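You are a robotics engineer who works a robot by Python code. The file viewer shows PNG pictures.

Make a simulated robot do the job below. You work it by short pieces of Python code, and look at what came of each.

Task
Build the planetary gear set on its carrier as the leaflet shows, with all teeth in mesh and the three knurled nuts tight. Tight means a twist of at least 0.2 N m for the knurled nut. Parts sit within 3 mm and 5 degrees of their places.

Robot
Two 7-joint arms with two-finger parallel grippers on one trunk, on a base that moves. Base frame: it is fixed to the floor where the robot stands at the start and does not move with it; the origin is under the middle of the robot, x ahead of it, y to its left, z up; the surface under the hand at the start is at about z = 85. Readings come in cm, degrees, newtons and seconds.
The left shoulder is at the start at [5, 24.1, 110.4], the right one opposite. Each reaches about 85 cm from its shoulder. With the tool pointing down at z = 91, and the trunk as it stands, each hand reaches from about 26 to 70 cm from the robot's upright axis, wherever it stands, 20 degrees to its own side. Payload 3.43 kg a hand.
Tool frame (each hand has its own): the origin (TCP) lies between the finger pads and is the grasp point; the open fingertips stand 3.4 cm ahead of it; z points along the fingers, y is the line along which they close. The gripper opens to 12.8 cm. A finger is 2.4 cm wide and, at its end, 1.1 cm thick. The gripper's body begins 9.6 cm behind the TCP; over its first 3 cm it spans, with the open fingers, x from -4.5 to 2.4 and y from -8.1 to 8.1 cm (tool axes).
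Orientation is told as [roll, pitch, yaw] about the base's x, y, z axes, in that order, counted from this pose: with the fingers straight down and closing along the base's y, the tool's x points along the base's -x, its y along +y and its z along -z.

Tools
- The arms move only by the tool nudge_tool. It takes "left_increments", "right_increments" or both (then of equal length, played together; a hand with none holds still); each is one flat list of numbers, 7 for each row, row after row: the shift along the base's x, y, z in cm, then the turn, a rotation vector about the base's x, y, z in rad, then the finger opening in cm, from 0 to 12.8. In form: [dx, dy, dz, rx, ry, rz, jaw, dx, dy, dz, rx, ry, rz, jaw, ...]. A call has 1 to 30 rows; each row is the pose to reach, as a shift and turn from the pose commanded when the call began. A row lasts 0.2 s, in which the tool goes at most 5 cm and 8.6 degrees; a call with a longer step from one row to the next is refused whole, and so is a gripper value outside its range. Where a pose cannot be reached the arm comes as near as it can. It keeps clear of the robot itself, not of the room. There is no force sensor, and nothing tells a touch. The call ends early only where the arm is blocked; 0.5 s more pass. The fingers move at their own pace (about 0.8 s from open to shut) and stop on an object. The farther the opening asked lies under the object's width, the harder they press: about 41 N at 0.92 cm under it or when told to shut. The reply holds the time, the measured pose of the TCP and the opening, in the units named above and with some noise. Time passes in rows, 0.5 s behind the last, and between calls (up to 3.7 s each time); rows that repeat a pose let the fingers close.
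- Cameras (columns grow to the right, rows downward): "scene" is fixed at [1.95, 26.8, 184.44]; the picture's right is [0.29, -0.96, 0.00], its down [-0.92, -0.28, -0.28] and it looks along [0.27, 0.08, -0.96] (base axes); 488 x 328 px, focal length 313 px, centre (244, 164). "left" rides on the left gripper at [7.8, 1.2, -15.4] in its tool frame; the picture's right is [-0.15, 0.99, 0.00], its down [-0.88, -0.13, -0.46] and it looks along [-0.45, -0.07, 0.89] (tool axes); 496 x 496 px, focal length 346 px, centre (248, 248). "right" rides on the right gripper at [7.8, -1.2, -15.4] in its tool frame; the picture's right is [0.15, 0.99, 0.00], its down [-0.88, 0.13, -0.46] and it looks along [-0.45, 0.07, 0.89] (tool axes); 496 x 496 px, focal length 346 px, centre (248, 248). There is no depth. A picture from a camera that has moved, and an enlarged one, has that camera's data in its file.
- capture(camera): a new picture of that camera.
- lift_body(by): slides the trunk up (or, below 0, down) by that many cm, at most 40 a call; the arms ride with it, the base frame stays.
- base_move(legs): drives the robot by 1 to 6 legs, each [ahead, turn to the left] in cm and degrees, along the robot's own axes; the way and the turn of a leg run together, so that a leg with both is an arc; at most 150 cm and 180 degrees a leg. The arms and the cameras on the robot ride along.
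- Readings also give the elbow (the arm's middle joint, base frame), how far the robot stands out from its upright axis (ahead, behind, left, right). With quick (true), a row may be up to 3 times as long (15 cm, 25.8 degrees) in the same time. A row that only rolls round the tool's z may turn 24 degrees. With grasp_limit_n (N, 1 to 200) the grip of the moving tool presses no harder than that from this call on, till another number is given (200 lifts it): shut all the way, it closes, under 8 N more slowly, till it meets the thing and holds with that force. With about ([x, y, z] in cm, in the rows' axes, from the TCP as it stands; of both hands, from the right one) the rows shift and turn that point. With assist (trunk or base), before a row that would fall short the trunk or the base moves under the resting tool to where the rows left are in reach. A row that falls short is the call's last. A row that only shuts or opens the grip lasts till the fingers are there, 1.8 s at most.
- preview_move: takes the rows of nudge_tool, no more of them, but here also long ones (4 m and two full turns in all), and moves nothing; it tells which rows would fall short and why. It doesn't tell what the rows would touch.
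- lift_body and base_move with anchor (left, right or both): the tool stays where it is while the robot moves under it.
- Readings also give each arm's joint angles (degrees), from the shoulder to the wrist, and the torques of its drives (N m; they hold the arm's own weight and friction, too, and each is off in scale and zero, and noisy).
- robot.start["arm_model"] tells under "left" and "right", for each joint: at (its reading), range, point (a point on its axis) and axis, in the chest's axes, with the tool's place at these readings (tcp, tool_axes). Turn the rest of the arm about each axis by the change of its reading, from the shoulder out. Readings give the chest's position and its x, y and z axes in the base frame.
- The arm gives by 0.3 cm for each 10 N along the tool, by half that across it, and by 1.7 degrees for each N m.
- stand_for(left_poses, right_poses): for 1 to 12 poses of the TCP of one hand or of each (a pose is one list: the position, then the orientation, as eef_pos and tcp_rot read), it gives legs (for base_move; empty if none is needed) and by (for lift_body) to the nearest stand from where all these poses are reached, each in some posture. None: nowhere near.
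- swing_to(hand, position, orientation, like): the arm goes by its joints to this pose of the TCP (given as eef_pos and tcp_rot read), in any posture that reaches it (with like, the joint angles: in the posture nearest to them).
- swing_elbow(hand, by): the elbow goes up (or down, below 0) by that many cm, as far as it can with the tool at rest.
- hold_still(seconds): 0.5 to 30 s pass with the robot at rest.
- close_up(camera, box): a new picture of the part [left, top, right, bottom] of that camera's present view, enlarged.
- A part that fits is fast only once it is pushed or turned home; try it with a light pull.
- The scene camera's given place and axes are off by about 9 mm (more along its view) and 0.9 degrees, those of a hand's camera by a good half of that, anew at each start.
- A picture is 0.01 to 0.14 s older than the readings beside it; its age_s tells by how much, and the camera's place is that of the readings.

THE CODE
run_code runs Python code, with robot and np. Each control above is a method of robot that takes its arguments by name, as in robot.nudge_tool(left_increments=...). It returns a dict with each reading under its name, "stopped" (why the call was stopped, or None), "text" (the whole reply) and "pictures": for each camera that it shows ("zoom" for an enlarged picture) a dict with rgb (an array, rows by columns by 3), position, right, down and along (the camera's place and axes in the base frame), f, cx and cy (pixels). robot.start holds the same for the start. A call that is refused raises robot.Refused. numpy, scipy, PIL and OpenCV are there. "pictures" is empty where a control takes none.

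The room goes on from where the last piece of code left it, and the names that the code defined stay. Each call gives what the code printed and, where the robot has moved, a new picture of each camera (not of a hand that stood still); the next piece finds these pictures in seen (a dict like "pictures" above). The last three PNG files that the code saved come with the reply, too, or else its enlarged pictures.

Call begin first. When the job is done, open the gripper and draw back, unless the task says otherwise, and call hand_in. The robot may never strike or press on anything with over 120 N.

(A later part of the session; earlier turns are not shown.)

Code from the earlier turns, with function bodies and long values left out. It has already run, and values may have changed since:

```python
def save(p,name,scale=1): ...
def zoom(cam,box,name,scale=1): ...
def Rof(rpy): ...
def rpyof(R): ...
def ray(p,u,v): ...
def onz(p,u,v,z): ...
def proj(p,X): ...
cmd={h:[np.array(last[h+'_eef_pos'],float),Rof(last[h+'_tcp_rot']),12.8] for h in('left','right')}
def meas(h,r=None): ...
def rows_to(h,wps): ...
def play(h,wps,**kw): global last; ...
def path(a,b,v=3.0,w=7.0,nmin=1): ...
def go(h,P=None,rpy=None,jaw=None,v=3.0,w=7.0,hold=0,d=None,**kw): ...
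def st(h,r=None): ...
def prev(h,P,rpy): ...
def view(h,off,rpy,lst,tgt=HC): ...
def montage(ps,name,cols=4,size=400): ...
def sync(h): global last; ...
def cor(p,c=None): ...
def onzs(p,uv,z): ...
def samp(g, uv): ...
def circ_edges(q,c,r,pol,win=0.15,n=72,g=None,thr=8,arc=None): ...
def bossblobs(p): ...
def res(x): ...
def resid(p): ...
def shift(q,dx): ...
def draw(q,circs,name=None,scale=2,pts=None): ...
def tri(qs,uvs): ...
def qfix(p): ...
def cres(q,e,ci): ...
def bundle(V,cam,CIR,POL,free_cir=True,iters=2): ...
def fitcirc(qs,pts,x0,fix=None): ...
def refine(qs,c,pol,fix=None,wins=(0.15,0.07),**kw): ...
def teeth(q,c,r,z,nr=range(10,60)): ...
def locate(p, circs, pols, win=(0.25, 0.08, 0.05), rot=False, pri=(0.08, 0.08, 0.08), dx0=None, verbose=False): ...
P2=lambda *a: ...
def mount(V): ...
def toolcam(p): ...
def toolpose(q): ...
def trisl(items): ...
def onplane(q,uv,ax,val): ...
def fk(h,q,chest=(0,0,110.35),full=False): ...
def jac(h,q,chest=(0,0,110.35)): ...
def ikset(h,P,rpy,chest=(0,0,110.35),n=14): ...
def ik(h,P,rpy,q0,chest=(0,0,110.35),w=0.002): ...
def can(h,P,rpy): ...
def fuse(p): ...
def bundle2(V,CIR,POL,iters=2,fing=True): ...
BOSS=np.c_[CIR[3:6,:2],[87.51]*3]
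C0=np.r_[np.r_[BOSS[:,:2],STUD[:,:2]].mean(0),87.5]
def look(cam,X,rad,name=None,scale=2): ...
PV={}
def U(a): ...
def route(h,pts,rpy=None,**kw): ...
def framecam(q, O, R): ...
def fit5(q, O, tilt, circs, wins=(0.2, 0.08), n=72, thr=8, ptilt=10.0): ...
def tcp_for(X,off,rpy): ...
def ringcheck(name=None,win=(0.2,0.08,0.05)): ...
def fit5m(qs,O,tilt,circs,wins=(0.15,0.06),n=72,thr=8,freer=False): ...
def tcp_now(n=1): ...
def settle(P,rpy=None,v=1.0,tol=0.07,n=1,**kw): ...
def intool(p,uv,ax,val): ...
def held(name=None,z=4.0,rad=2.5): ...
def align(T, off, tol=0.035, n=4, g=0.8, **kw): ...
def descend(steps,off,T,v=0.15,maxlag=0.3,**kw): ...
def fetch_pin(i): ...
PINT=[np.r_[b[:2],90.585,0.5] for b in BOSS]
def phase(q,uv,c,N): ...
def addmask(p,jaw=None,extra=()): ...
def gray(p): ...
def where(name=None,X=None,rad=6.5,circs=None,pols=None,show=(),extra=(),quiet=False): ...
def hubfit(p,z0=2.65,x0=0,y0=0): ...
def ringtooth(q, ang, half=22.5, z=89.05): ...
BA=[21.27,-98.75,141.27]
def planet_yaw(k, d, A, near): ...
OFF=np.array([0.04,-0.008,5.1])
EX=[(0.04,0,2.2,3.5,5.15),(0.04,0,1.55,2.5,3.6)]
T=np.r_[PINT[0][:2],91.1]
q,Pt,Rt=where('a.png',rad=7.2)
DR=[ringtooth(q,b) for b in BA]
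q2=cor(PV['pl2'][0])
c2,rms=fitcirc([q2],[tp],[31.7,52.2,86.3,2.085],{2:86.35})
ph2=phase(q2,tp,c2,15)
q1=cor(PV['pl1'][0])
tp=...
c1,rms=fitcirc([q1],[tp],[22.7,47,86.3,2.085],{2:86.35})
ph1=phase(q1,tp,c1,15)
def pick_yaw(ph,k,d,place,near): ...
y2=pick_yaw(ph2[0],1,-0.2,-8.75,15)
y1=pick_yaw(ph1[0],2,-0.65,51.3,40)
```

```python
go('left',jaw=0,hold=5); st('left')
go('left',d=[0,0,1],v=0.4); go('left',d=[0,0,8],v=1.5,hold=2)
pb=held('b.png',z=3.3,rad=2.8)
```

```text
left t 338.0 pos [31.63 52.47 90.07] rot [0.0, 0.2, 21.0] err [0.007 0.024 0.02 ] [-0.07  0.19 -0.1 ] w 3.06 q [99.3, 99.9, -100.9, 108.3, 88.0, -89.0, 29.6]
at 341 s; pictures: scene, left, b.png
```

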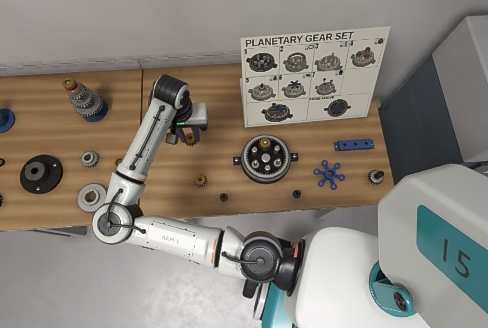

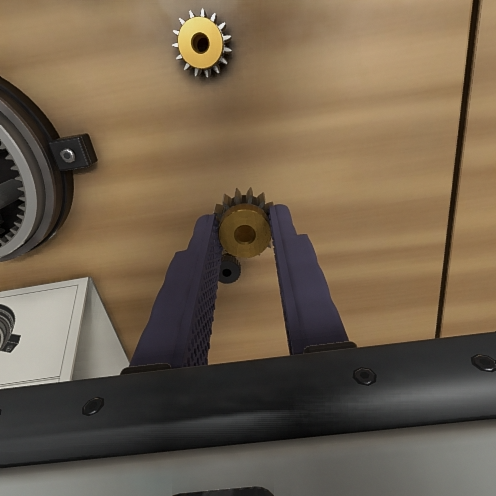

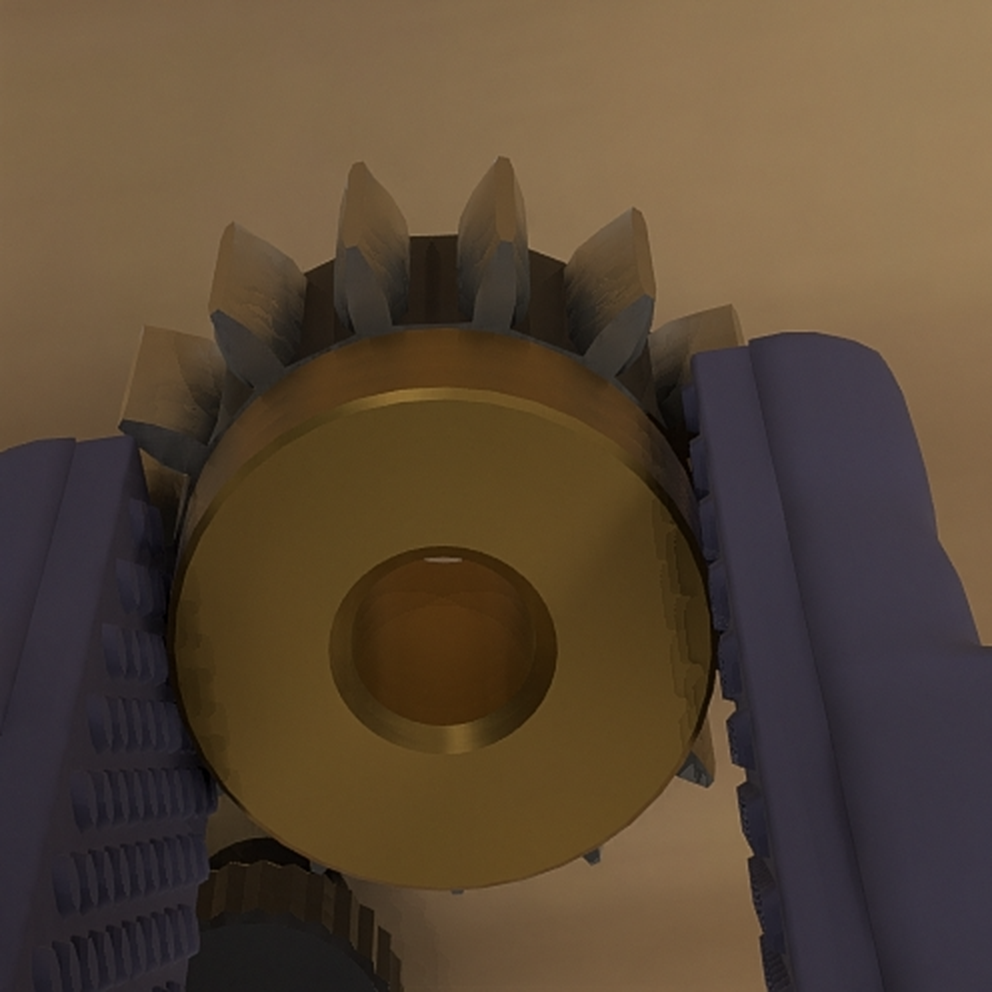

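```python
def place_planet(k,d,near,pb,tips,hole):
    global OFF,EX,T
    t=toolcam(pb); c_,rms=fitcirc([t],[tips],[0,0,3.6,2.085],{3:2.085}); A,kk=phase(t,tips,c_,15); print(c_,rms,A,kk)
    h_,_=fitcirc([t],[hole],[0,0,2.6,.64],{2:c_[2]-1.03}); print(h_)
    yaw=planet_yaw(k,d,A,near); print('yaw',yaw)
    xy=(c_[:2]+h_[:2])/2; OFF=np.r_[xy,c_[2]+1.55]; EX=[(*xy,2.2,c_[2]-.1,c_[2]+1.6),(*xy,1.55,c_[2]-1.1,c_[2])]
    route('left',[[BOSS[k,0],BOSS[k,1],99]],[0,0,yaw],v=2)
    T=np.r_[PINT[k][:2],91.1]
    go('left',T-cmd['left'][1]@OFF,v=0.8,hold=3)
    q,Pt,Rt=align(T,OFF,n=3,g=0.6,tol=0.05,extra=EX,name='a.png')
    q,Pt,Rt=descend([0.45,0.35,0.5,0.5,0.35,0.3,0.4,0.4,0.25,0.15,0.15,0.15],OFF,T,maxlag=0.26,extra=EX,quiet=True); return held('b.png',z=3.6,rad=3.2)
pc=place_planet(1,-0.2,-8.75,pb,P2((122,426),(215,313),(350,247),(506,242),(650,297),(710,784),(594,862),(457,892),(317,871)),P2((329,650),(557,649),(443,545),(443,753)))
```

```text
[-0.026 -0.011  3.641  2.085] 0.004632802539693102 18.493947936865936 0.9970133156799073
[-0.012 -0.015  2.611  0.639]
yaw -8.89605206313405
true tcp [34.831 25.493 96.141] -cmd [-0.031  0.027 -0.15 ] rpy [-0.03  0.11 -8.97] dx [-0.001  0.004  0.032]
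   err [ 0.041 -0.026  0.15 ]
true tcp [34.833 25.508 96.317] -cmd [-0.053  0.058 -0.064] rpy [-0.03  0.1  -8.97] dx [0.023 0.059 0.012]
   err [ 0.038 -0.041 -0.026]
true tcp [34.842 25.506 96.364] -cmd [-0.067  0.08  -0.001] rpy [-0.03  0.09 -8.98] dx [0.021 0.069 0.053]
   err [ 0.028 -0.039 -0.074]
   point [-0.067 -0.01  90.714] lag -0.010 tq [8.25, -1.25, 5.25, -1.43, -0.02, -0.1, 0.01] w 3.06
   point [-0.017 -0.044 90.487] lag 0.114 tq [8.27, -0.57, 5.34, -1.2, -0.06, -0.07, -0.04] w 3.06
   point [ 0.024 -0.025 89.875] lag 0.001 tq [8.44, -1.13, 5.6, -1.49, 0.08, -0.17, -0.07] w 3.06
   point [-0.017  0.038 89.37 ] lag -0.004 tq [8.21, -1.33, 5.29, -1.3, -0.01, -0.08, -0.01] w 3.06
   point [ 0.052 -0.039 89.026] lag 0.003 tq [7.99, -0.71, 5.43, -0.88, -0.01, 0.0, -0.07] w 3.06
   point [ 0.046 -0.033 88.762] lag 0.039 tq [8.19, -0.6, 5.13, -1.33, -0.12, 0.01, -0.05] w 3.06
   point [ 0.043 -0.079 88.382] lag 0.058 tq [8.55, -1.54, 5.48, -0.95, 0.11, 0.31, 0.02] w 3.06
   point [ 0.039 -0.066 87.99 ] lag 0.067 tq [8.05, -0.19, 5.33, -0.72, -0.14, 0.11, -0.04] w 3.06
   point [ 0.027 -0.056 87.764] lag 0.090 tq [7.85, -0.03, 4.81, -0.16, 0.24, 0.0, 0.0] w 3.06
   point [-0.004 -0.046 87.655] lag 0.131 tq [7.52, -0.75, 4.73, -0.1, 0.46, -0.06, -0.06] w 3.06
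   point [-0.022 -0.04  87.475] lag 0.101 tq [7.29, -1.06, 4.66, -0.51, 0.16, -0.05, -0.01] w 3.06
   point [-0.019 -0.038 87.466] lag 0.242 tq [6.12, -0.46, 3.23, 0.25, 0.57, 0.07, -0.02] w 3.06
at 357 s; pictures: scene, left, a.png, b.png
```

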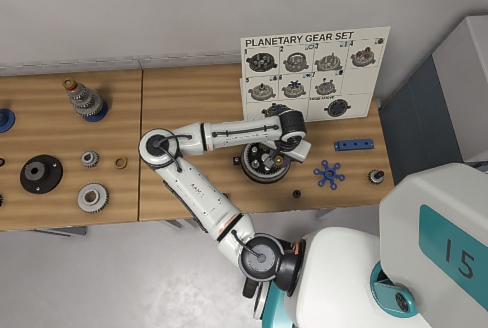

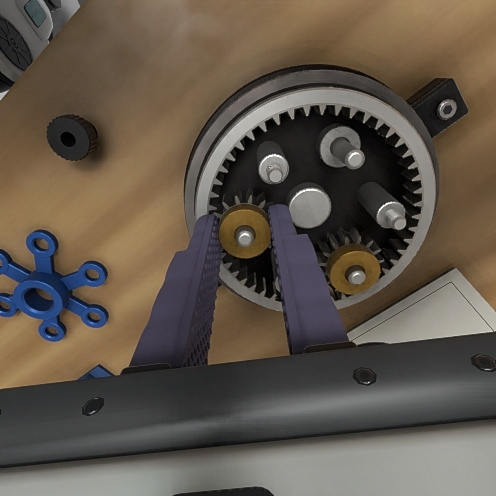

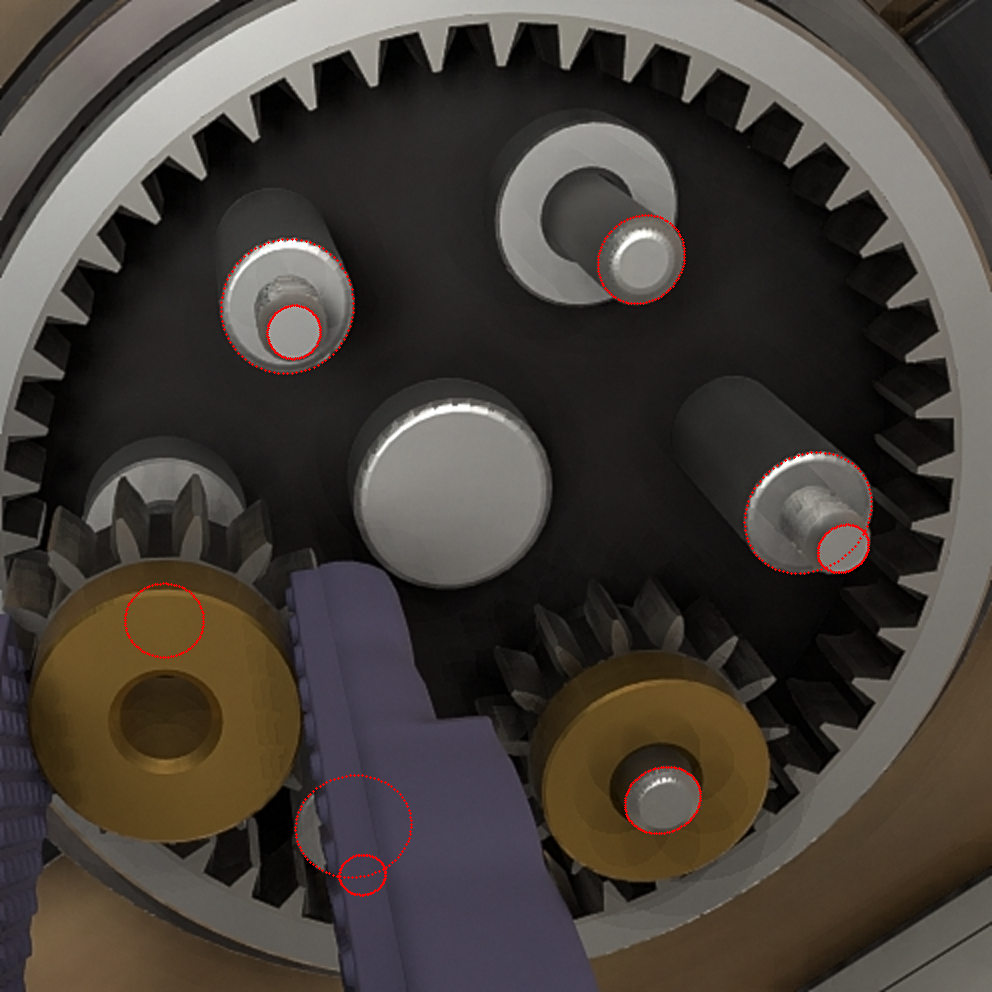

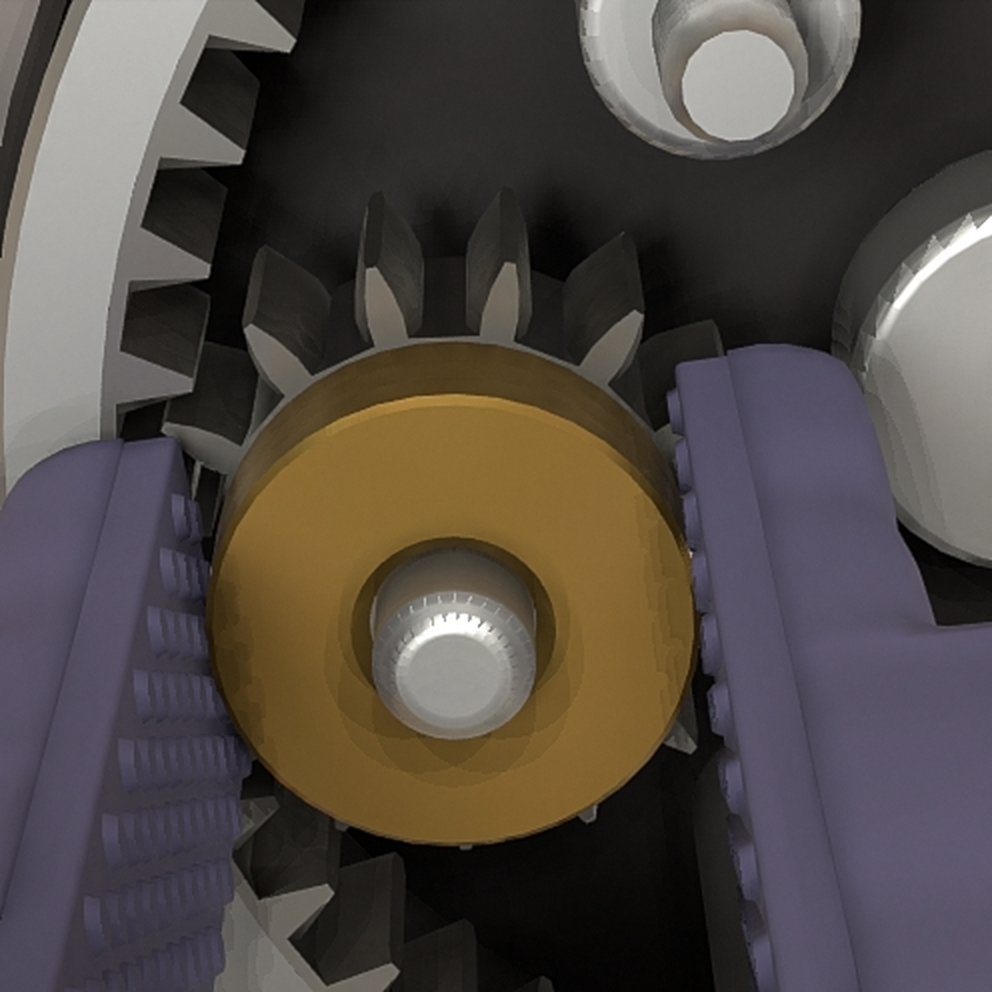

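```python
go('left',d=[0,0,0.22],v=0.2); go('left',jaw=4.0,hold=4); go('left',d=[0,0,5],v=1); go('left',np.r_[C0[:2]+[0.5,0],98],[0,0,0],jaw=10,hold=3,w=8)
q,Pt,Rt=where('b.png',rad=7.2)
DR=[ringtooth(q,b) for b in BA]; print(DR)
route('left',[[30,44,99],[c1[0],c1[1],96]],[0,0,y1],jaw=4.6); st('left')
settle([c1[0],c1[1],92]); settle([c1[0],c1[1],90.05],v=0.5); st('left')
pa=held('a.png',z=3.3,rad=2.8)
```

```text
true tcp [35.928 29.678 98.093] -cmd [-0.077  0.159  0.093] rpy [-0.08  0.01 -0.06] dx [-0.009  0.009  0.009]
[(np.float64(-0.4946482318510575), np.float64(9.85401483979562)), (np.float64(-0.15283330959452954), np.float64(10.841407383600112)), (np.float64(-0.3258879143106878), np.float64(26.99398910595335))]
left t 365.0 pos [22.39 47.   95.84] rot [-0.2, 0.0, 39.7] err [-0.056 -0.231 -0.16 ] [-0.15 -0.13 -0.22] w 4.58 q [103.1, 115.9, -90.6, 130.6, 93.2, -102.1, 54.9]
settled err [ 0.042 -0.005 -0.003] tilt [-0.04  0.22 39.82]
settled err [ 0.103 -0.04  -0.06 ] tilt [-0.07  0.23 39.85]
left t 369.9 pos [22.55 47.26 90.01] rot [0.0, 0.2, 39.8] err [ 0.185 -0.004 -0.092] [-0.13  0.15 -0.12] w 4.58 q [97.8, 116.8, -99.7, 130.7, 85.7, -90.3, 54.0]
at 370 s; pictures: scene, left, b.png, a.png
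```

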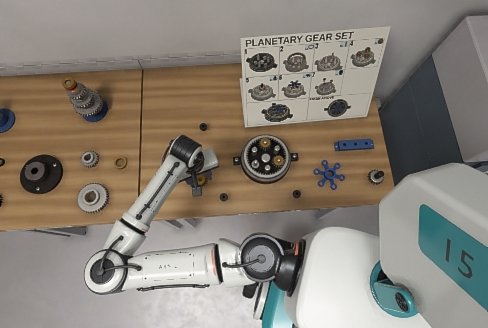

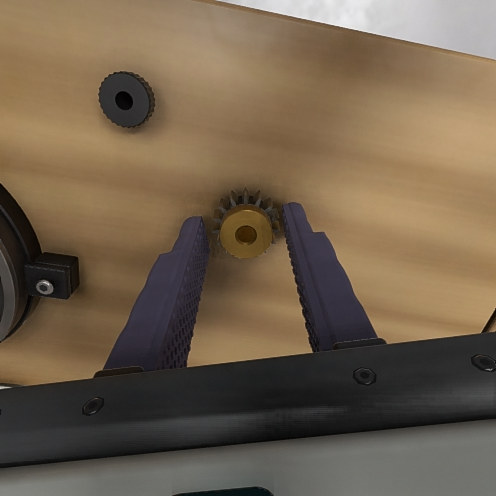

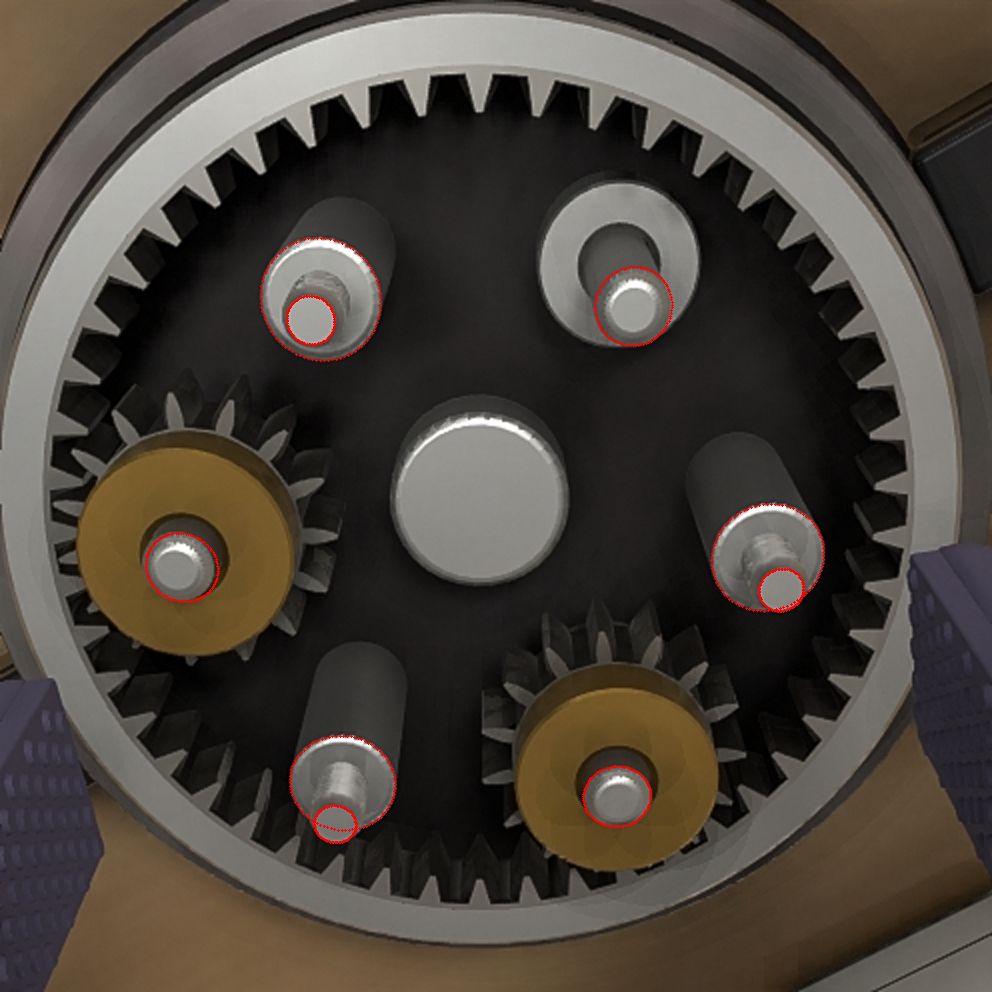

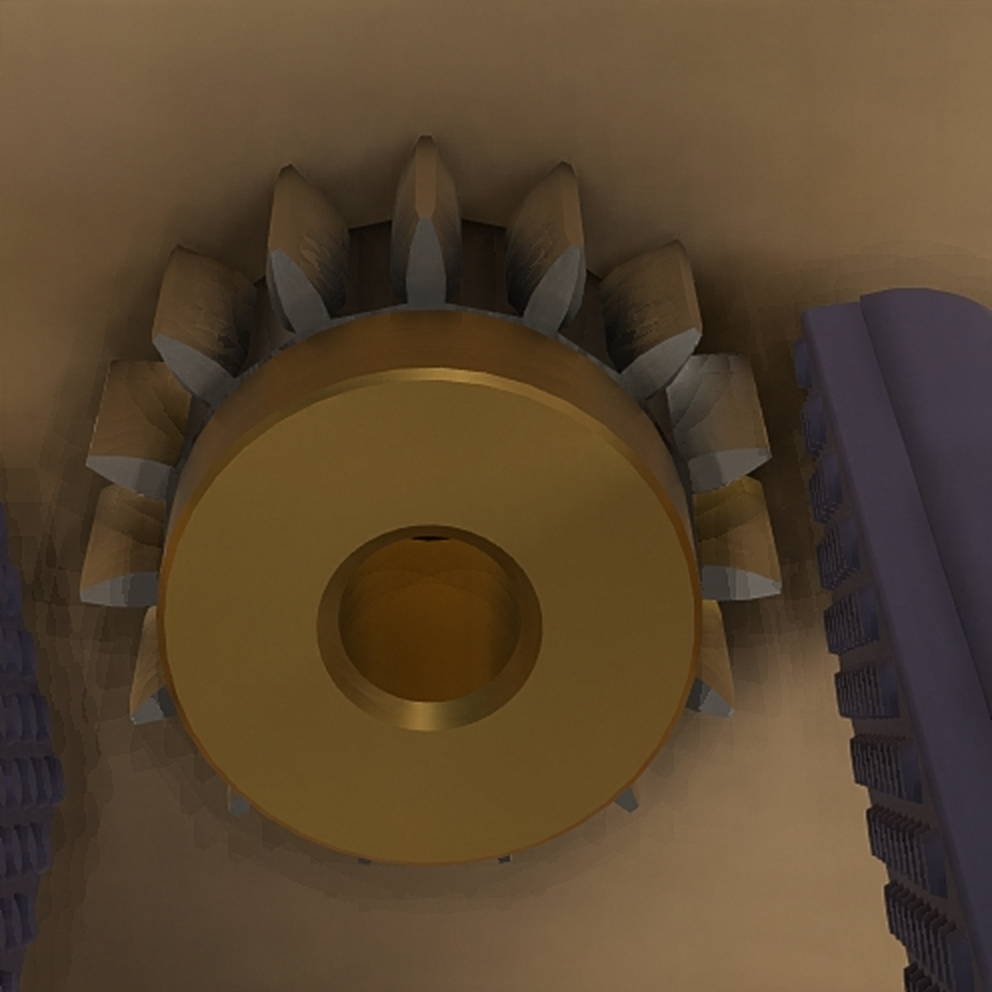

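```python
go('left',jaw=0,hold=5); st('left')
go('left',d=[0,0,1],v=0.4); go('left',d=[0,0,8],v=1.5,hold=2)
pb=held('b.png',z=3.3,rad=2.8)
```

```text
left t 371.9 pos [22.36 47.21 90.05] rot [0.0, 0.2, 39.8] err [-0.005 -0.054 -0.052] [-0.13  0.15 -0.12] w 3.06 q [97.7, 116.9, -99.7, 130.6, 85.7, -90.3, 53.9]
at 375 s; pictures: scene, left, b.png
```

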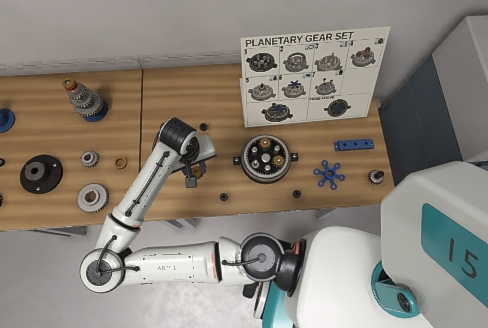

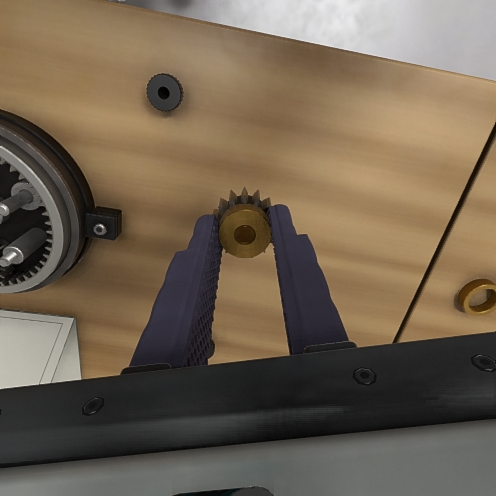

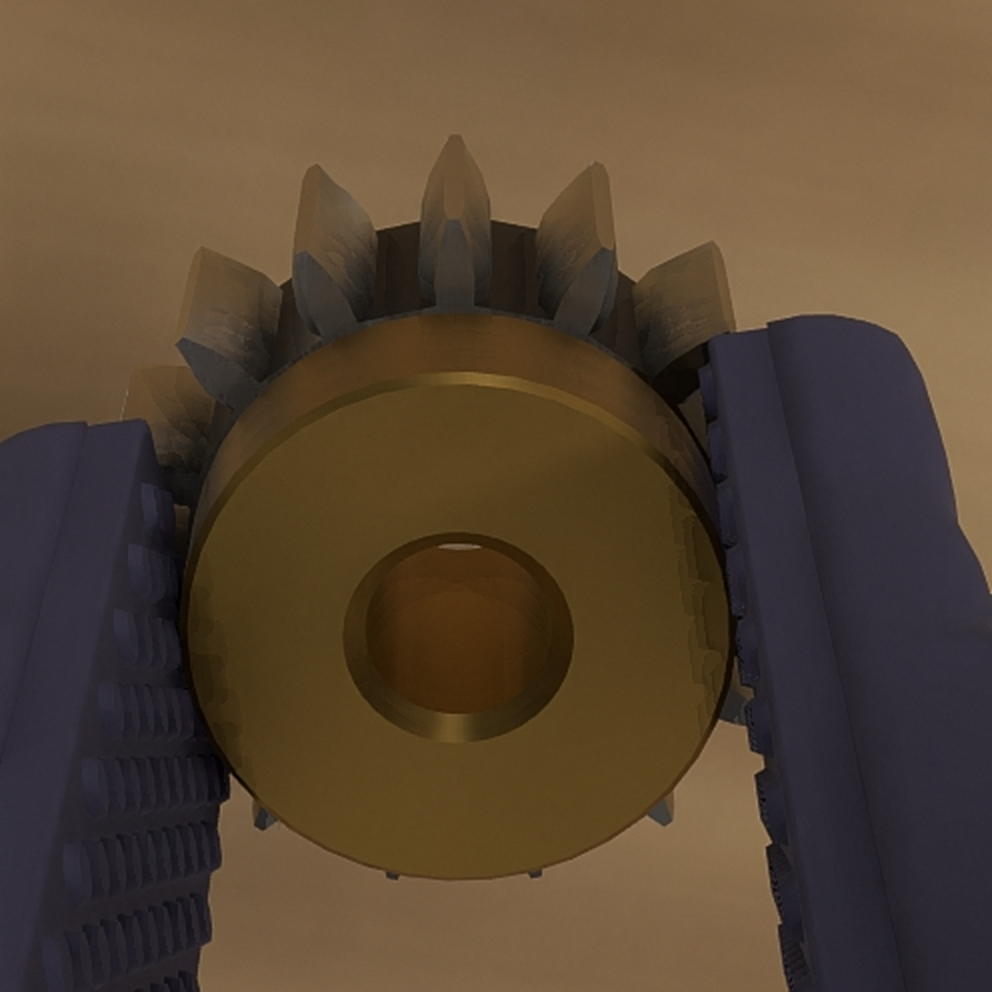

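```python
route('left',[[29,40,99]])
pc=place_planet(2,-0.38,51.3,pb,P2((179,344),(300,252),(454,220),(608,250),(665,824),(536,876),(392,879),(259,828)),P2((344,637),(574,637),(459,531),(459,742)))
```

```text
[-0.02  -0.016  3.595  2.085] 0.007436657857263326 7.9947769033989555 0.998494046900612
[-0.001 -0.007  2.565  0.638]
yaw 52.04877690339896
true tcp [32.166 32.176 96.186] -cmd [-0.111  0.08  -0.059] rpy [ 0.07  0.33 52.18] dx [-0.043  0.013 -0.035]
   err [ 0.134 -0.061  0.059]
true tcp [32.297 32.107 96.235] -cmd [-0.059  0.048 -0.045] rpy [ 0.04  0.22 52.15] dx [-0.001  0.039  0.025]
   err [-0.006  0.002  0.01 ]
   point [ 0.009  0.01  90.696] lag 0.056 tq [6.04, 1.11, 4.91, -0.79, -0.08, 0.0, -0.03] w 3.06
   point [ 0.026  0.034 90.347] lag 0.057 tq [6.47, 1.09, 5.06, -0.93, 0.03, -0.09, 0.03] w 3.06
   point [ 0.063  0.053 89.784] lag -0.006 tq [6.27, 0.38, 5.21, -0.7, -0.11, -0.02, -0.01] w 3.06
   point [ 0.021  0.048 89.313] lag 0.023 tq [6.18, 0.95, 5.18, -1.07, -0.04, -0.03, -0.03] w 3.06
   point [ 0.078 -0.058 88.926] lag -0.014 tq [6.18, 1.21, 5.11, -0.63, -0.03, 0.04, -0.1] w 3.06
   point [ 0.116 -0.002 88.565] lag -0.075 tq [6.43, 1.12, 5.29, -0.54, -0.16, 0.16, 0.02] w 3.06
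   point [ 0.069  0.024 88.243] lag 0.003 tq [6.26, 1.56, 5.13, -0.33, -0.22, 0.01, 0.0] w 3.06
   point [-0.006  0.017 87.917] lag 0.076 tq [6.15, 1.89, 4.79, -0.21, -0.06, 0.0, -0.08] w 3.06
   point [ 0.014 -0.048 87.652] lag 0.062 tq [6.04, 1.83, 4.99, -0.24, -0.04, 0.03, -0.08] w 3.06
   point [-0.007  0.004 87.501] lag 0.061 tq [5.94, 1.83, 5.11, -0.39, 0.06, -0.11, -0.04] w 3.06
   point [-0.007  0.044 87.492] lag 0.202 tq [5.39, 0.75, 4.13, -0.32, 0.04, -0.1, -0.03] w 3.06
   point [-0.012  0.041 87.5  ] lag 0.360 tq [4.93, 0.28, 3.8, -0.32, 0.15, 0.36, 0.0] w 3.06
at 390 s; pictures: scene, left, a.png, b.png
```

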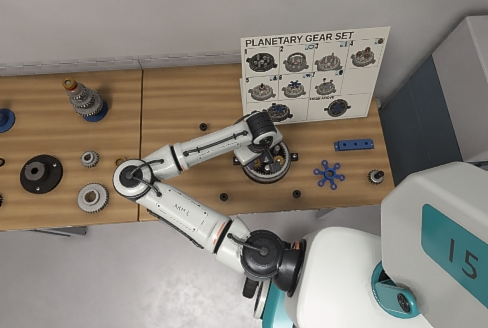

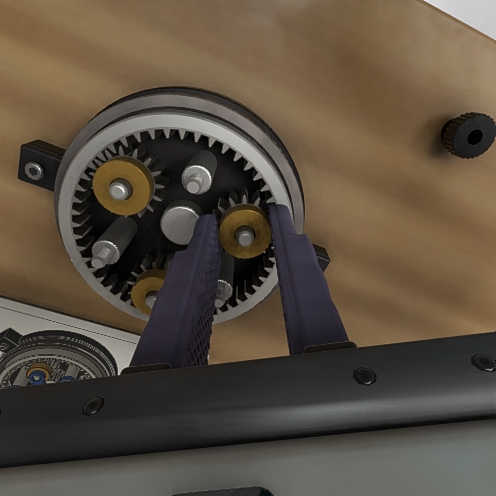

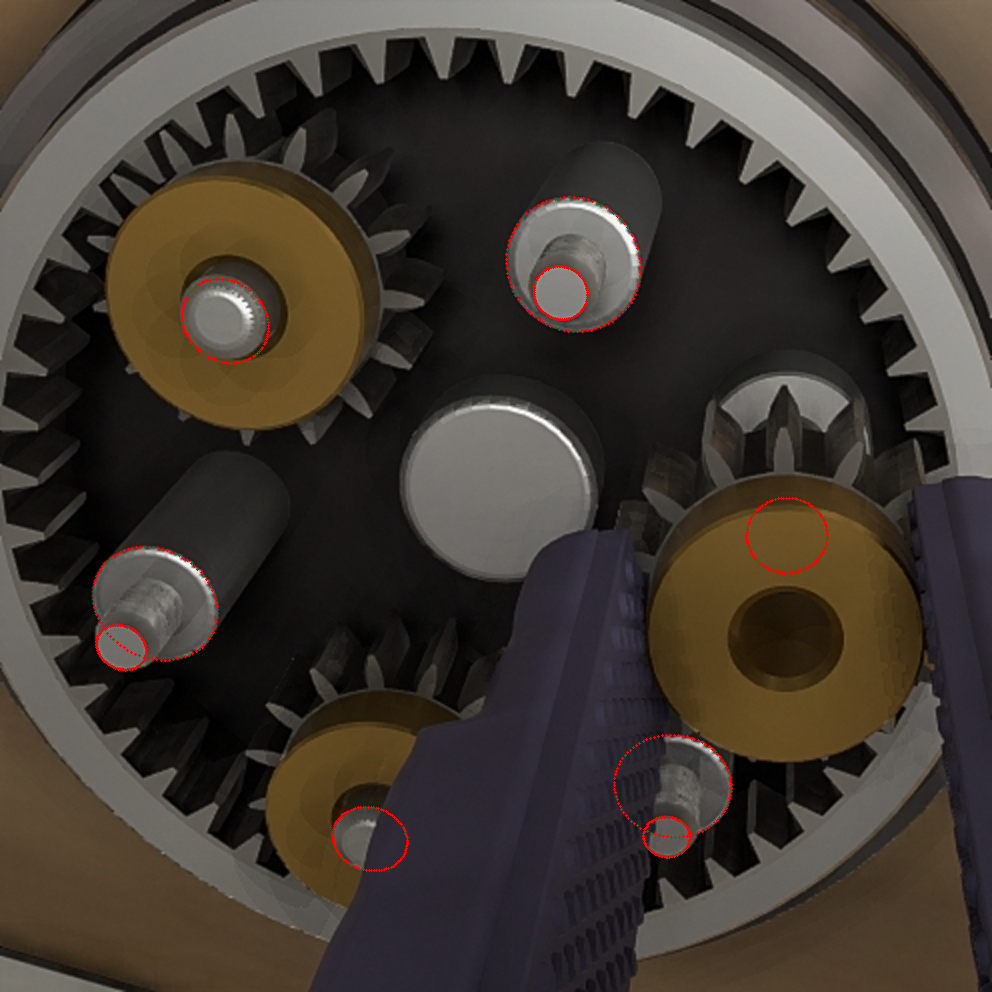

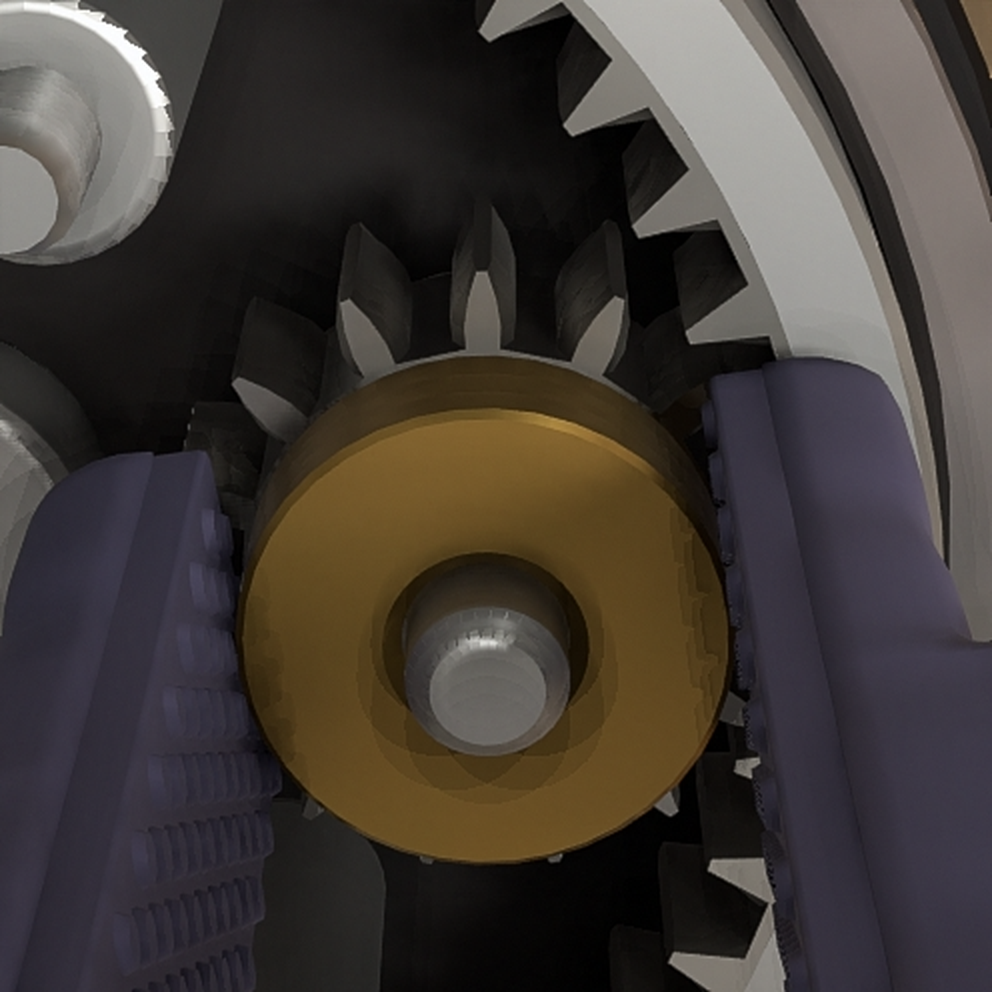

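```python
go('left',d=[0,0,0.3],v=0.2); go('left',jaw=4.0,hold=4); go('left',d=[0,0,5],v=1); go('left',np.r_[C0[:2]+[2.5,0],99],[0,14,0],jaw=12.8,hold=3,w=8)
q,Pt,Rt=where(rad=6.8); save(q,'a.png',2); QT=q
def planetphase(q,k,N=15,z=89.03):
    a=np.radians(np.linspace(BA[k]+180-84,BA[k]+180+84,337)[:-1]); out=[]
    for r in (1.8,1.9,2.0):
        I=samp(gray(q),proj(q,np.stack([BOSS[k,0]+r*np.cos(a),BOSS[k,1]+r*np.sin(a),np.full_like(a,z)],-1))); I=np.nan_to_num(I-np.nanmean(I))
        out.append((I*np.exp(-1j*N*(a-np.radians(BA[k]+180)))).mean())
    F=np.mean(out); return -np.degrees(np.angle(F))/N,abs(F)
PP=[planetphase(q,k) for k in range(3)]; print(PP)
for k in range(3): print(refine([q],np.r_[BOSS[k,:2],90.03,1.5],-1,fix={3:1.5},wins=(0.08,0.05)))
```

```text
true tcp [38.047 29.451 98.961] -cmd [ 0.042 -0.069 -0.039] rpy [-0.25 14.15 -0.03] dx [-0.009  0.036 -0.015]
[(np.float64(0.13744379212156357), np.float64(15.773324529464503)), (np.float64(0.35953234001543355), np.float64(24.975875466422924)), (np.float64(-1.3954519723597416), np.float64(25.820726600531106))]
(array([39.329, 31.045, 90.286,  1.5  ]), np.float64(0.020983680894463716), [72])
(array([34.872, 25.395, 90.022,  1.5  ]), np.float64(0.014472312515765653), [72])
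(array([32.271, 32.123, 90.034,  1.5  ]), np.float64(0.012687917215236457), [72])
at 396 s; pictures: scene, left, a.png
```

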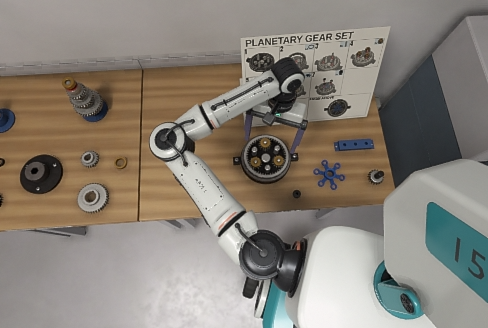

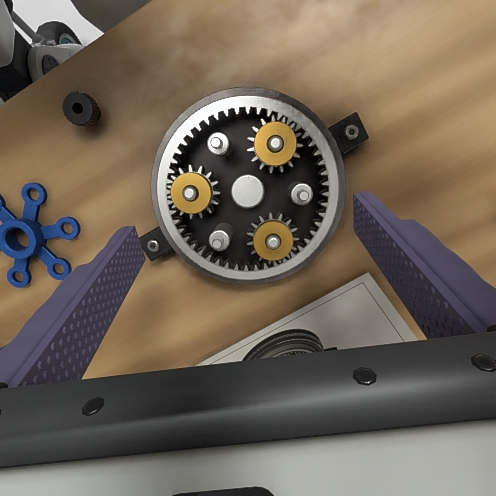

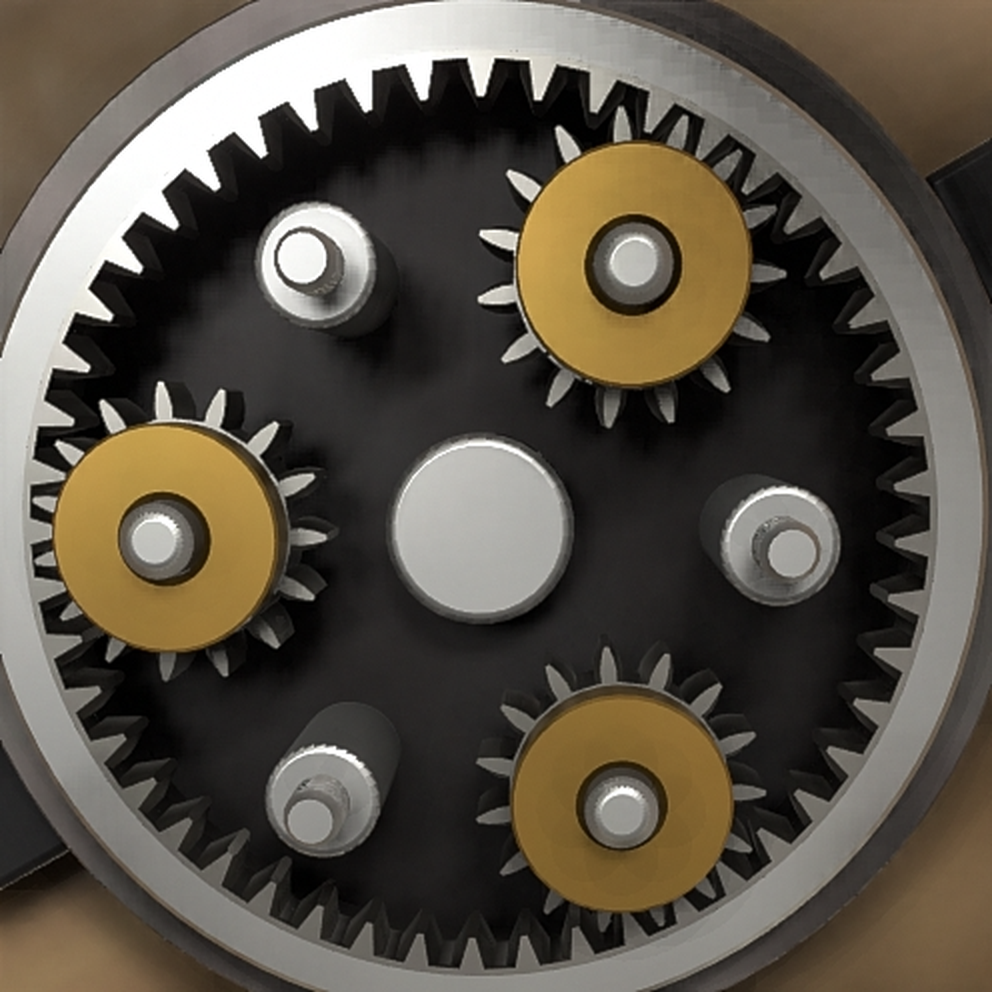

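```python
route('left',[[36,12,100]],[0,0,0]); X=np.array([39.6,-5.3,87])
route('left',[[38,-4.5,97]],[0,0,0],hold=3,jaw=8); st('left'); PV['sun'].append(look('left',X,3.6,'a.png'))
route('left',[[39.5,-3,97]],[0,0,-90],hold=3,w=8); st('left'); PV['sun'].append(look('left',X,3.6,'b.png'))
```

```text
left t 399.2 pos [37.71 -4.55 97.03] rot [0.0, -0.1, -0.1] err [-0.29 -0.05  0.03] [-0.  -0.1 -0.1] w 8.04 q [92.8, 5.9, -85.3, 96.2, 93.2, -94.7, 90.4]
left t 402.3 pos [39.45 -2.98 96.94] rot [0.2, -0.2, -90.2] err [-0.05  0.02 -0.06] [-0.2 -0.2 -0.2] w 8.04 q [90.6, 8.5, -83.6, 95.6, 91.1, -96.4, -3.0]
at 402 s; pictures: scene, left, a.png, b.png
```

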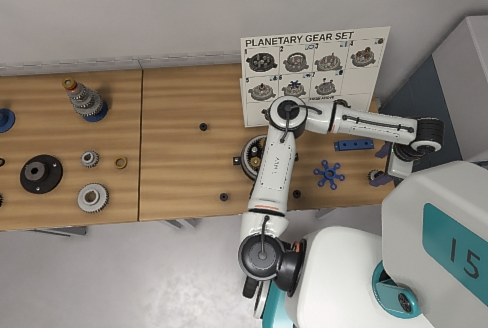

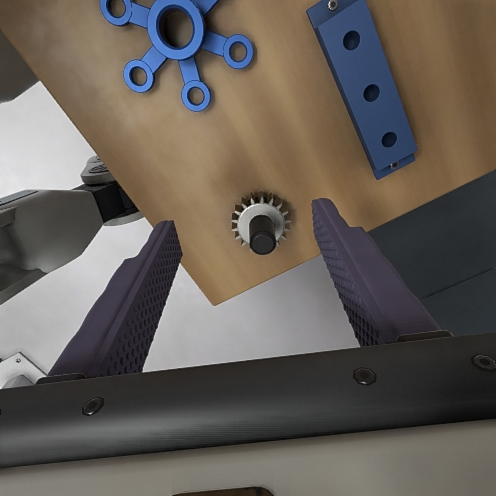

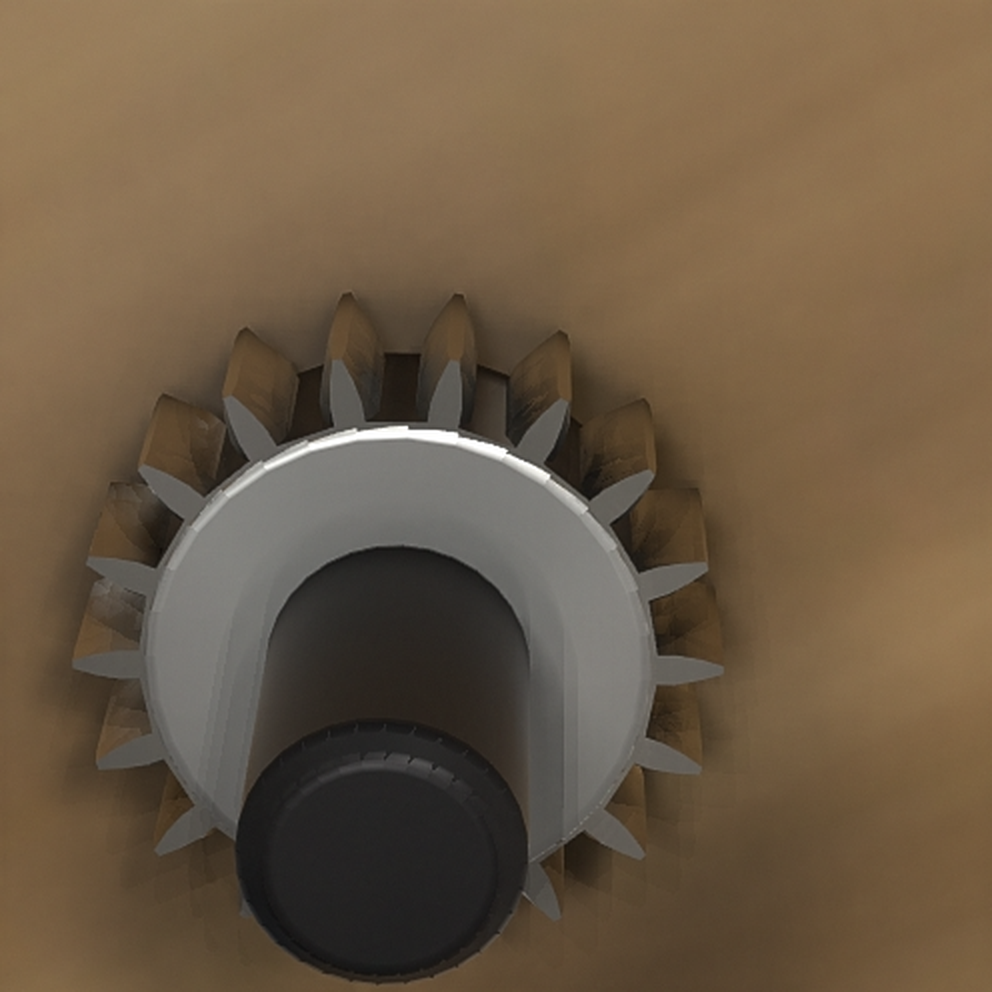

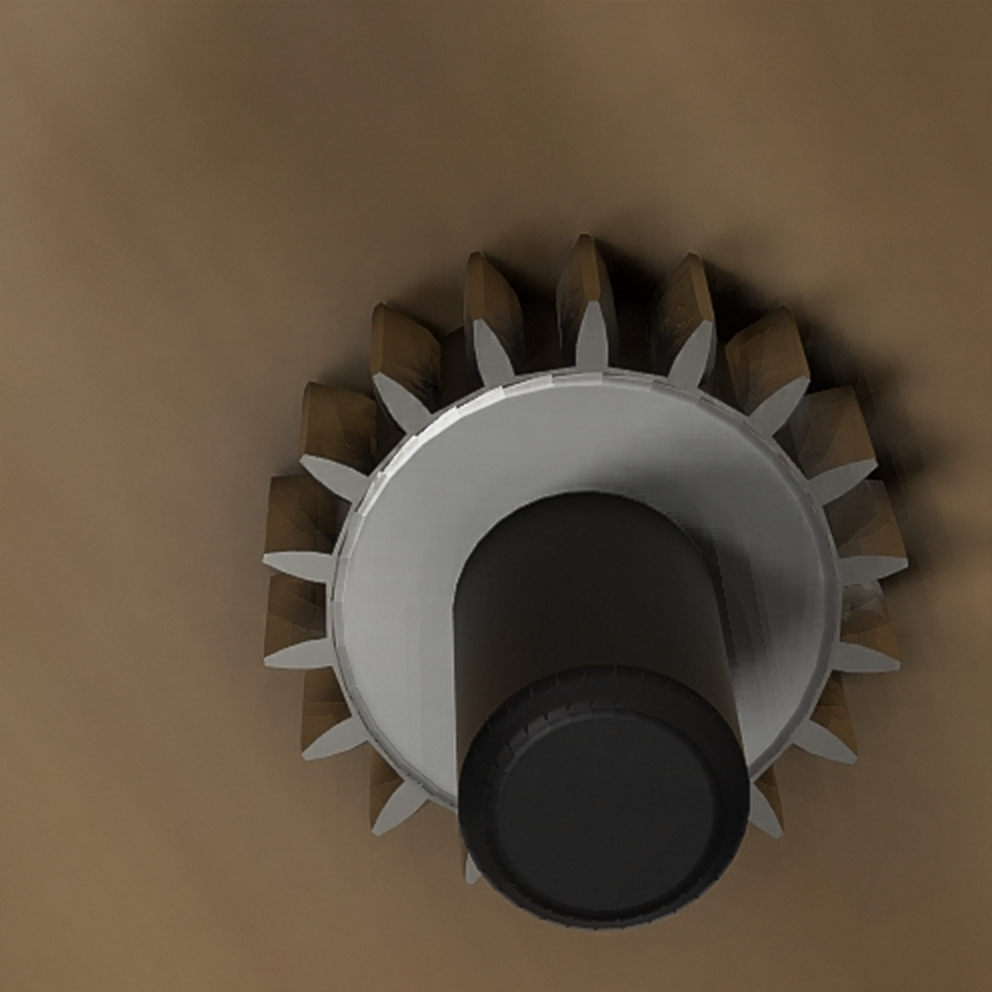

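```python
QN=[cor(p) for p in PV['sun'][1:]]
tA=P2((158,852),(98,765),(74,663),(88,561),(141,468),(226,398),(336,360),(454,361),(565,402),(651,473),(706,567),(723,671),(699,771),(642,857),(556,917))
tB=P2((470,881),(374,833),(303,756),(265,661),(263,557),(302,458),(377,374),(480,320),(594,301),(709,322),(806,379),(875,464),(907,564),(899,666),(855,761),(780,836))
cs,rms=fitcirc(QN,[tA,tB],[40,-5.5,86.3,2.46]); print(cs,rms,phase(QN[0],tA,cs,18),phase(QN[1],tB,cs,18))
sh,rms=fitcirc(QN,[P2((236,852),(528,852),(382,718),(382,983)),P2((458,797),(750,797),(604,664),(604,930))],[40,-5.5,90,1]); print('shaft shoulder',sh,rms)
print('top',tri(QN,P2((381,868),(605,813))))
print('bottom',fitcirc(QN,[P2((246,328),(348,292),(461,293),(564,331)),P2((478,251),(586,234),(695,252))],[0,0,85,0],{0:cs[0],1:cs[1],3:cs[3]}))
phs=(phase(QN[0],tA,cs,18)[0]+phase(QN[1],tB,cs,18)[0])/2
ys=phs+21.3-11.5; ys+=20*np.round((0-ys)/20); print(ys)
```

```text
[40.362 -6.023 86.488  2.456] 0.021384680752758265 (np.float64(0.6637877938739458), np.float64(0.9717795189862689)) (np.float64(0.5400565028521441), np.float64(0.9926439293668086))
shaft shoulder [40.37  -6.021 89.722  1.   ] 0.02238039649723596
top [40.368 -6.017 89.95 ]
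bottom (array([40.362, -6.023, 84.884,  2.456]), np.float64(0.02123329597135426))
-9.598077851636955
at 402 s; pictures: none, as the robot has not moved
```

```python
route('left',[[cs[0],cs[1],97]],[0,0,ys],jaw=3.8,w=8)
settle([cs[0],cs[1],94.3]); settle([cs[0],cs[1],91.85],v=0.6); st('left')
pa=held('a.png',z=4.5,rad=3.2)
```

```text
settled err [ 0.059 -0.089  0.017] tilt [-0.1   0.04 -9.52]
settled err [-0.062  0.105 -0.075] tilt [-0.09  0.06 -9.44]
left t 409.6 pos [40.37 -5.91 91.72] rot [-0.1, 0.0, -9.5] err [ 0.077  0.056 -0.18 ] [-0.1   0.02  0.1 ] w 3.77 q [85.7, 3.1, -88.1, 88.8, 85.7, -91.5, 76.1]
at 410 s; pictures: scene, left, a.png
```

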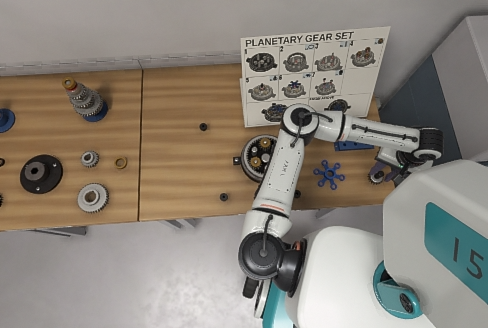

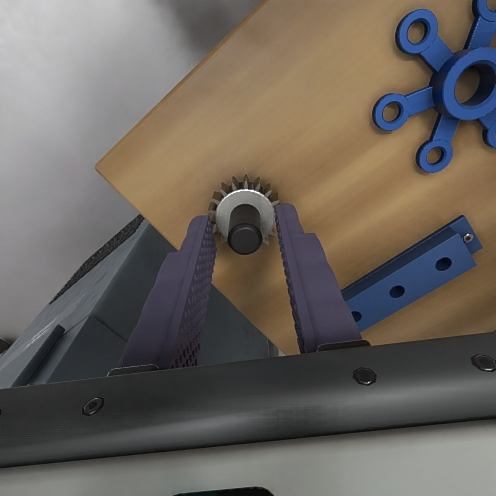

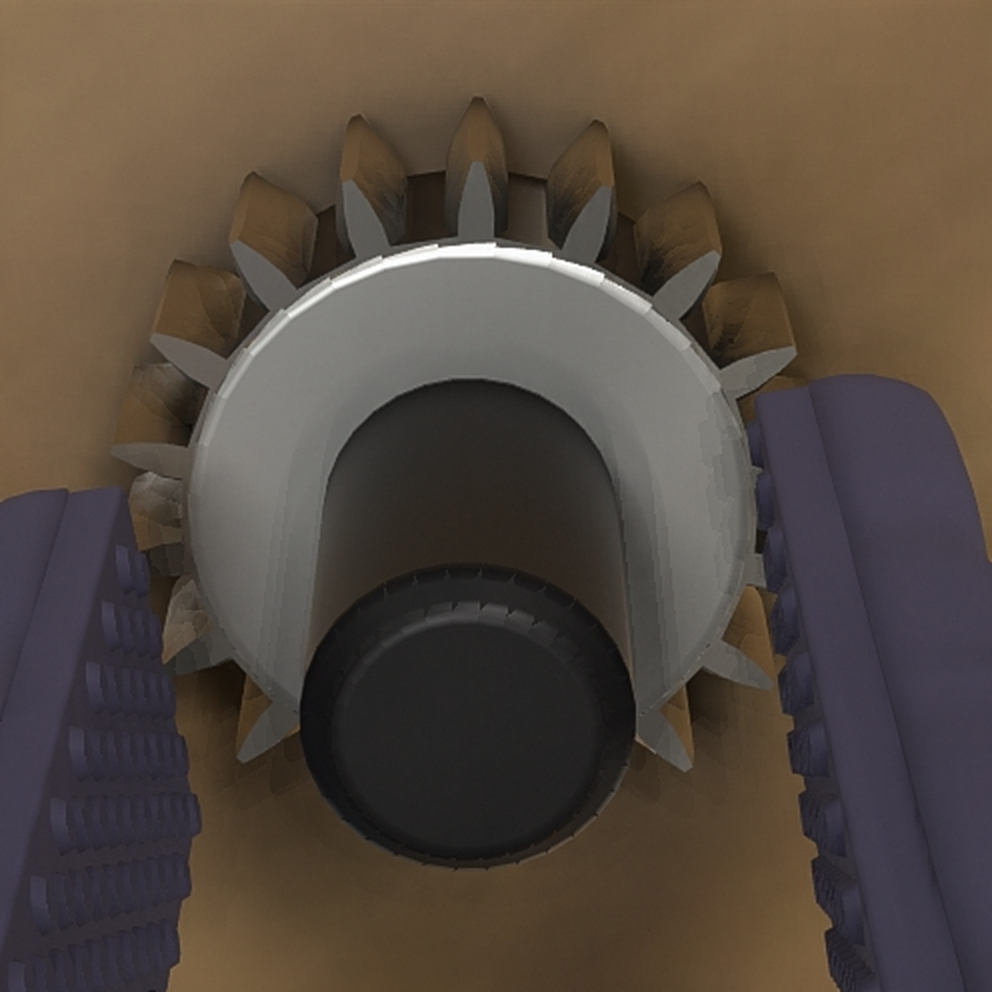

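```python
tp=P2((240,760),(112,450),(153,338),(234,243),(346,181),(477,162),(606,186),(717,254),(794,350),(770,685),(688,769))
t=toolcam(pa); c_,rms=fitcirc([t],[tp],[0,0,5.3,2.456],{3:2.456}); print(c_,rms,phase(t,tp,c_,18))
print(fitcirc([t],[P2((300,716),(636,716),(468,563),(468,869))],[0,0,2,1],{2:c_[2]-3.24}))
go('left',jaw=0,hold=5); st('left')
go('left',d=[0,0,1],v=0.4); go('left',d=[0,0,8],v=1.5,hold=2)
pb=held('b.png',z=4.5,rad=3.2)
```

```text
[-0.054 -0.006  5.325  2.456] 0.006798001863299034 (np.float64(9.893127159732995), np.float64(0.9994721645608096))
(array([-0.052, -0.007,  2.085,  0.999]), np.float64(0.005566275475231204))
left t 411.4 pos [40.37 -5.91 91.72] rot [-0.1, 0.0, -9.5] err [ 0.077  0.056 -0.18 ] [-0.1   0.02  0.1 ] w 1.9 q [85.7, 3.1, -88.2, 88.8, 85.7, -91.5, 76.1]
at 414 s; pictures: scene, left, b.png
```

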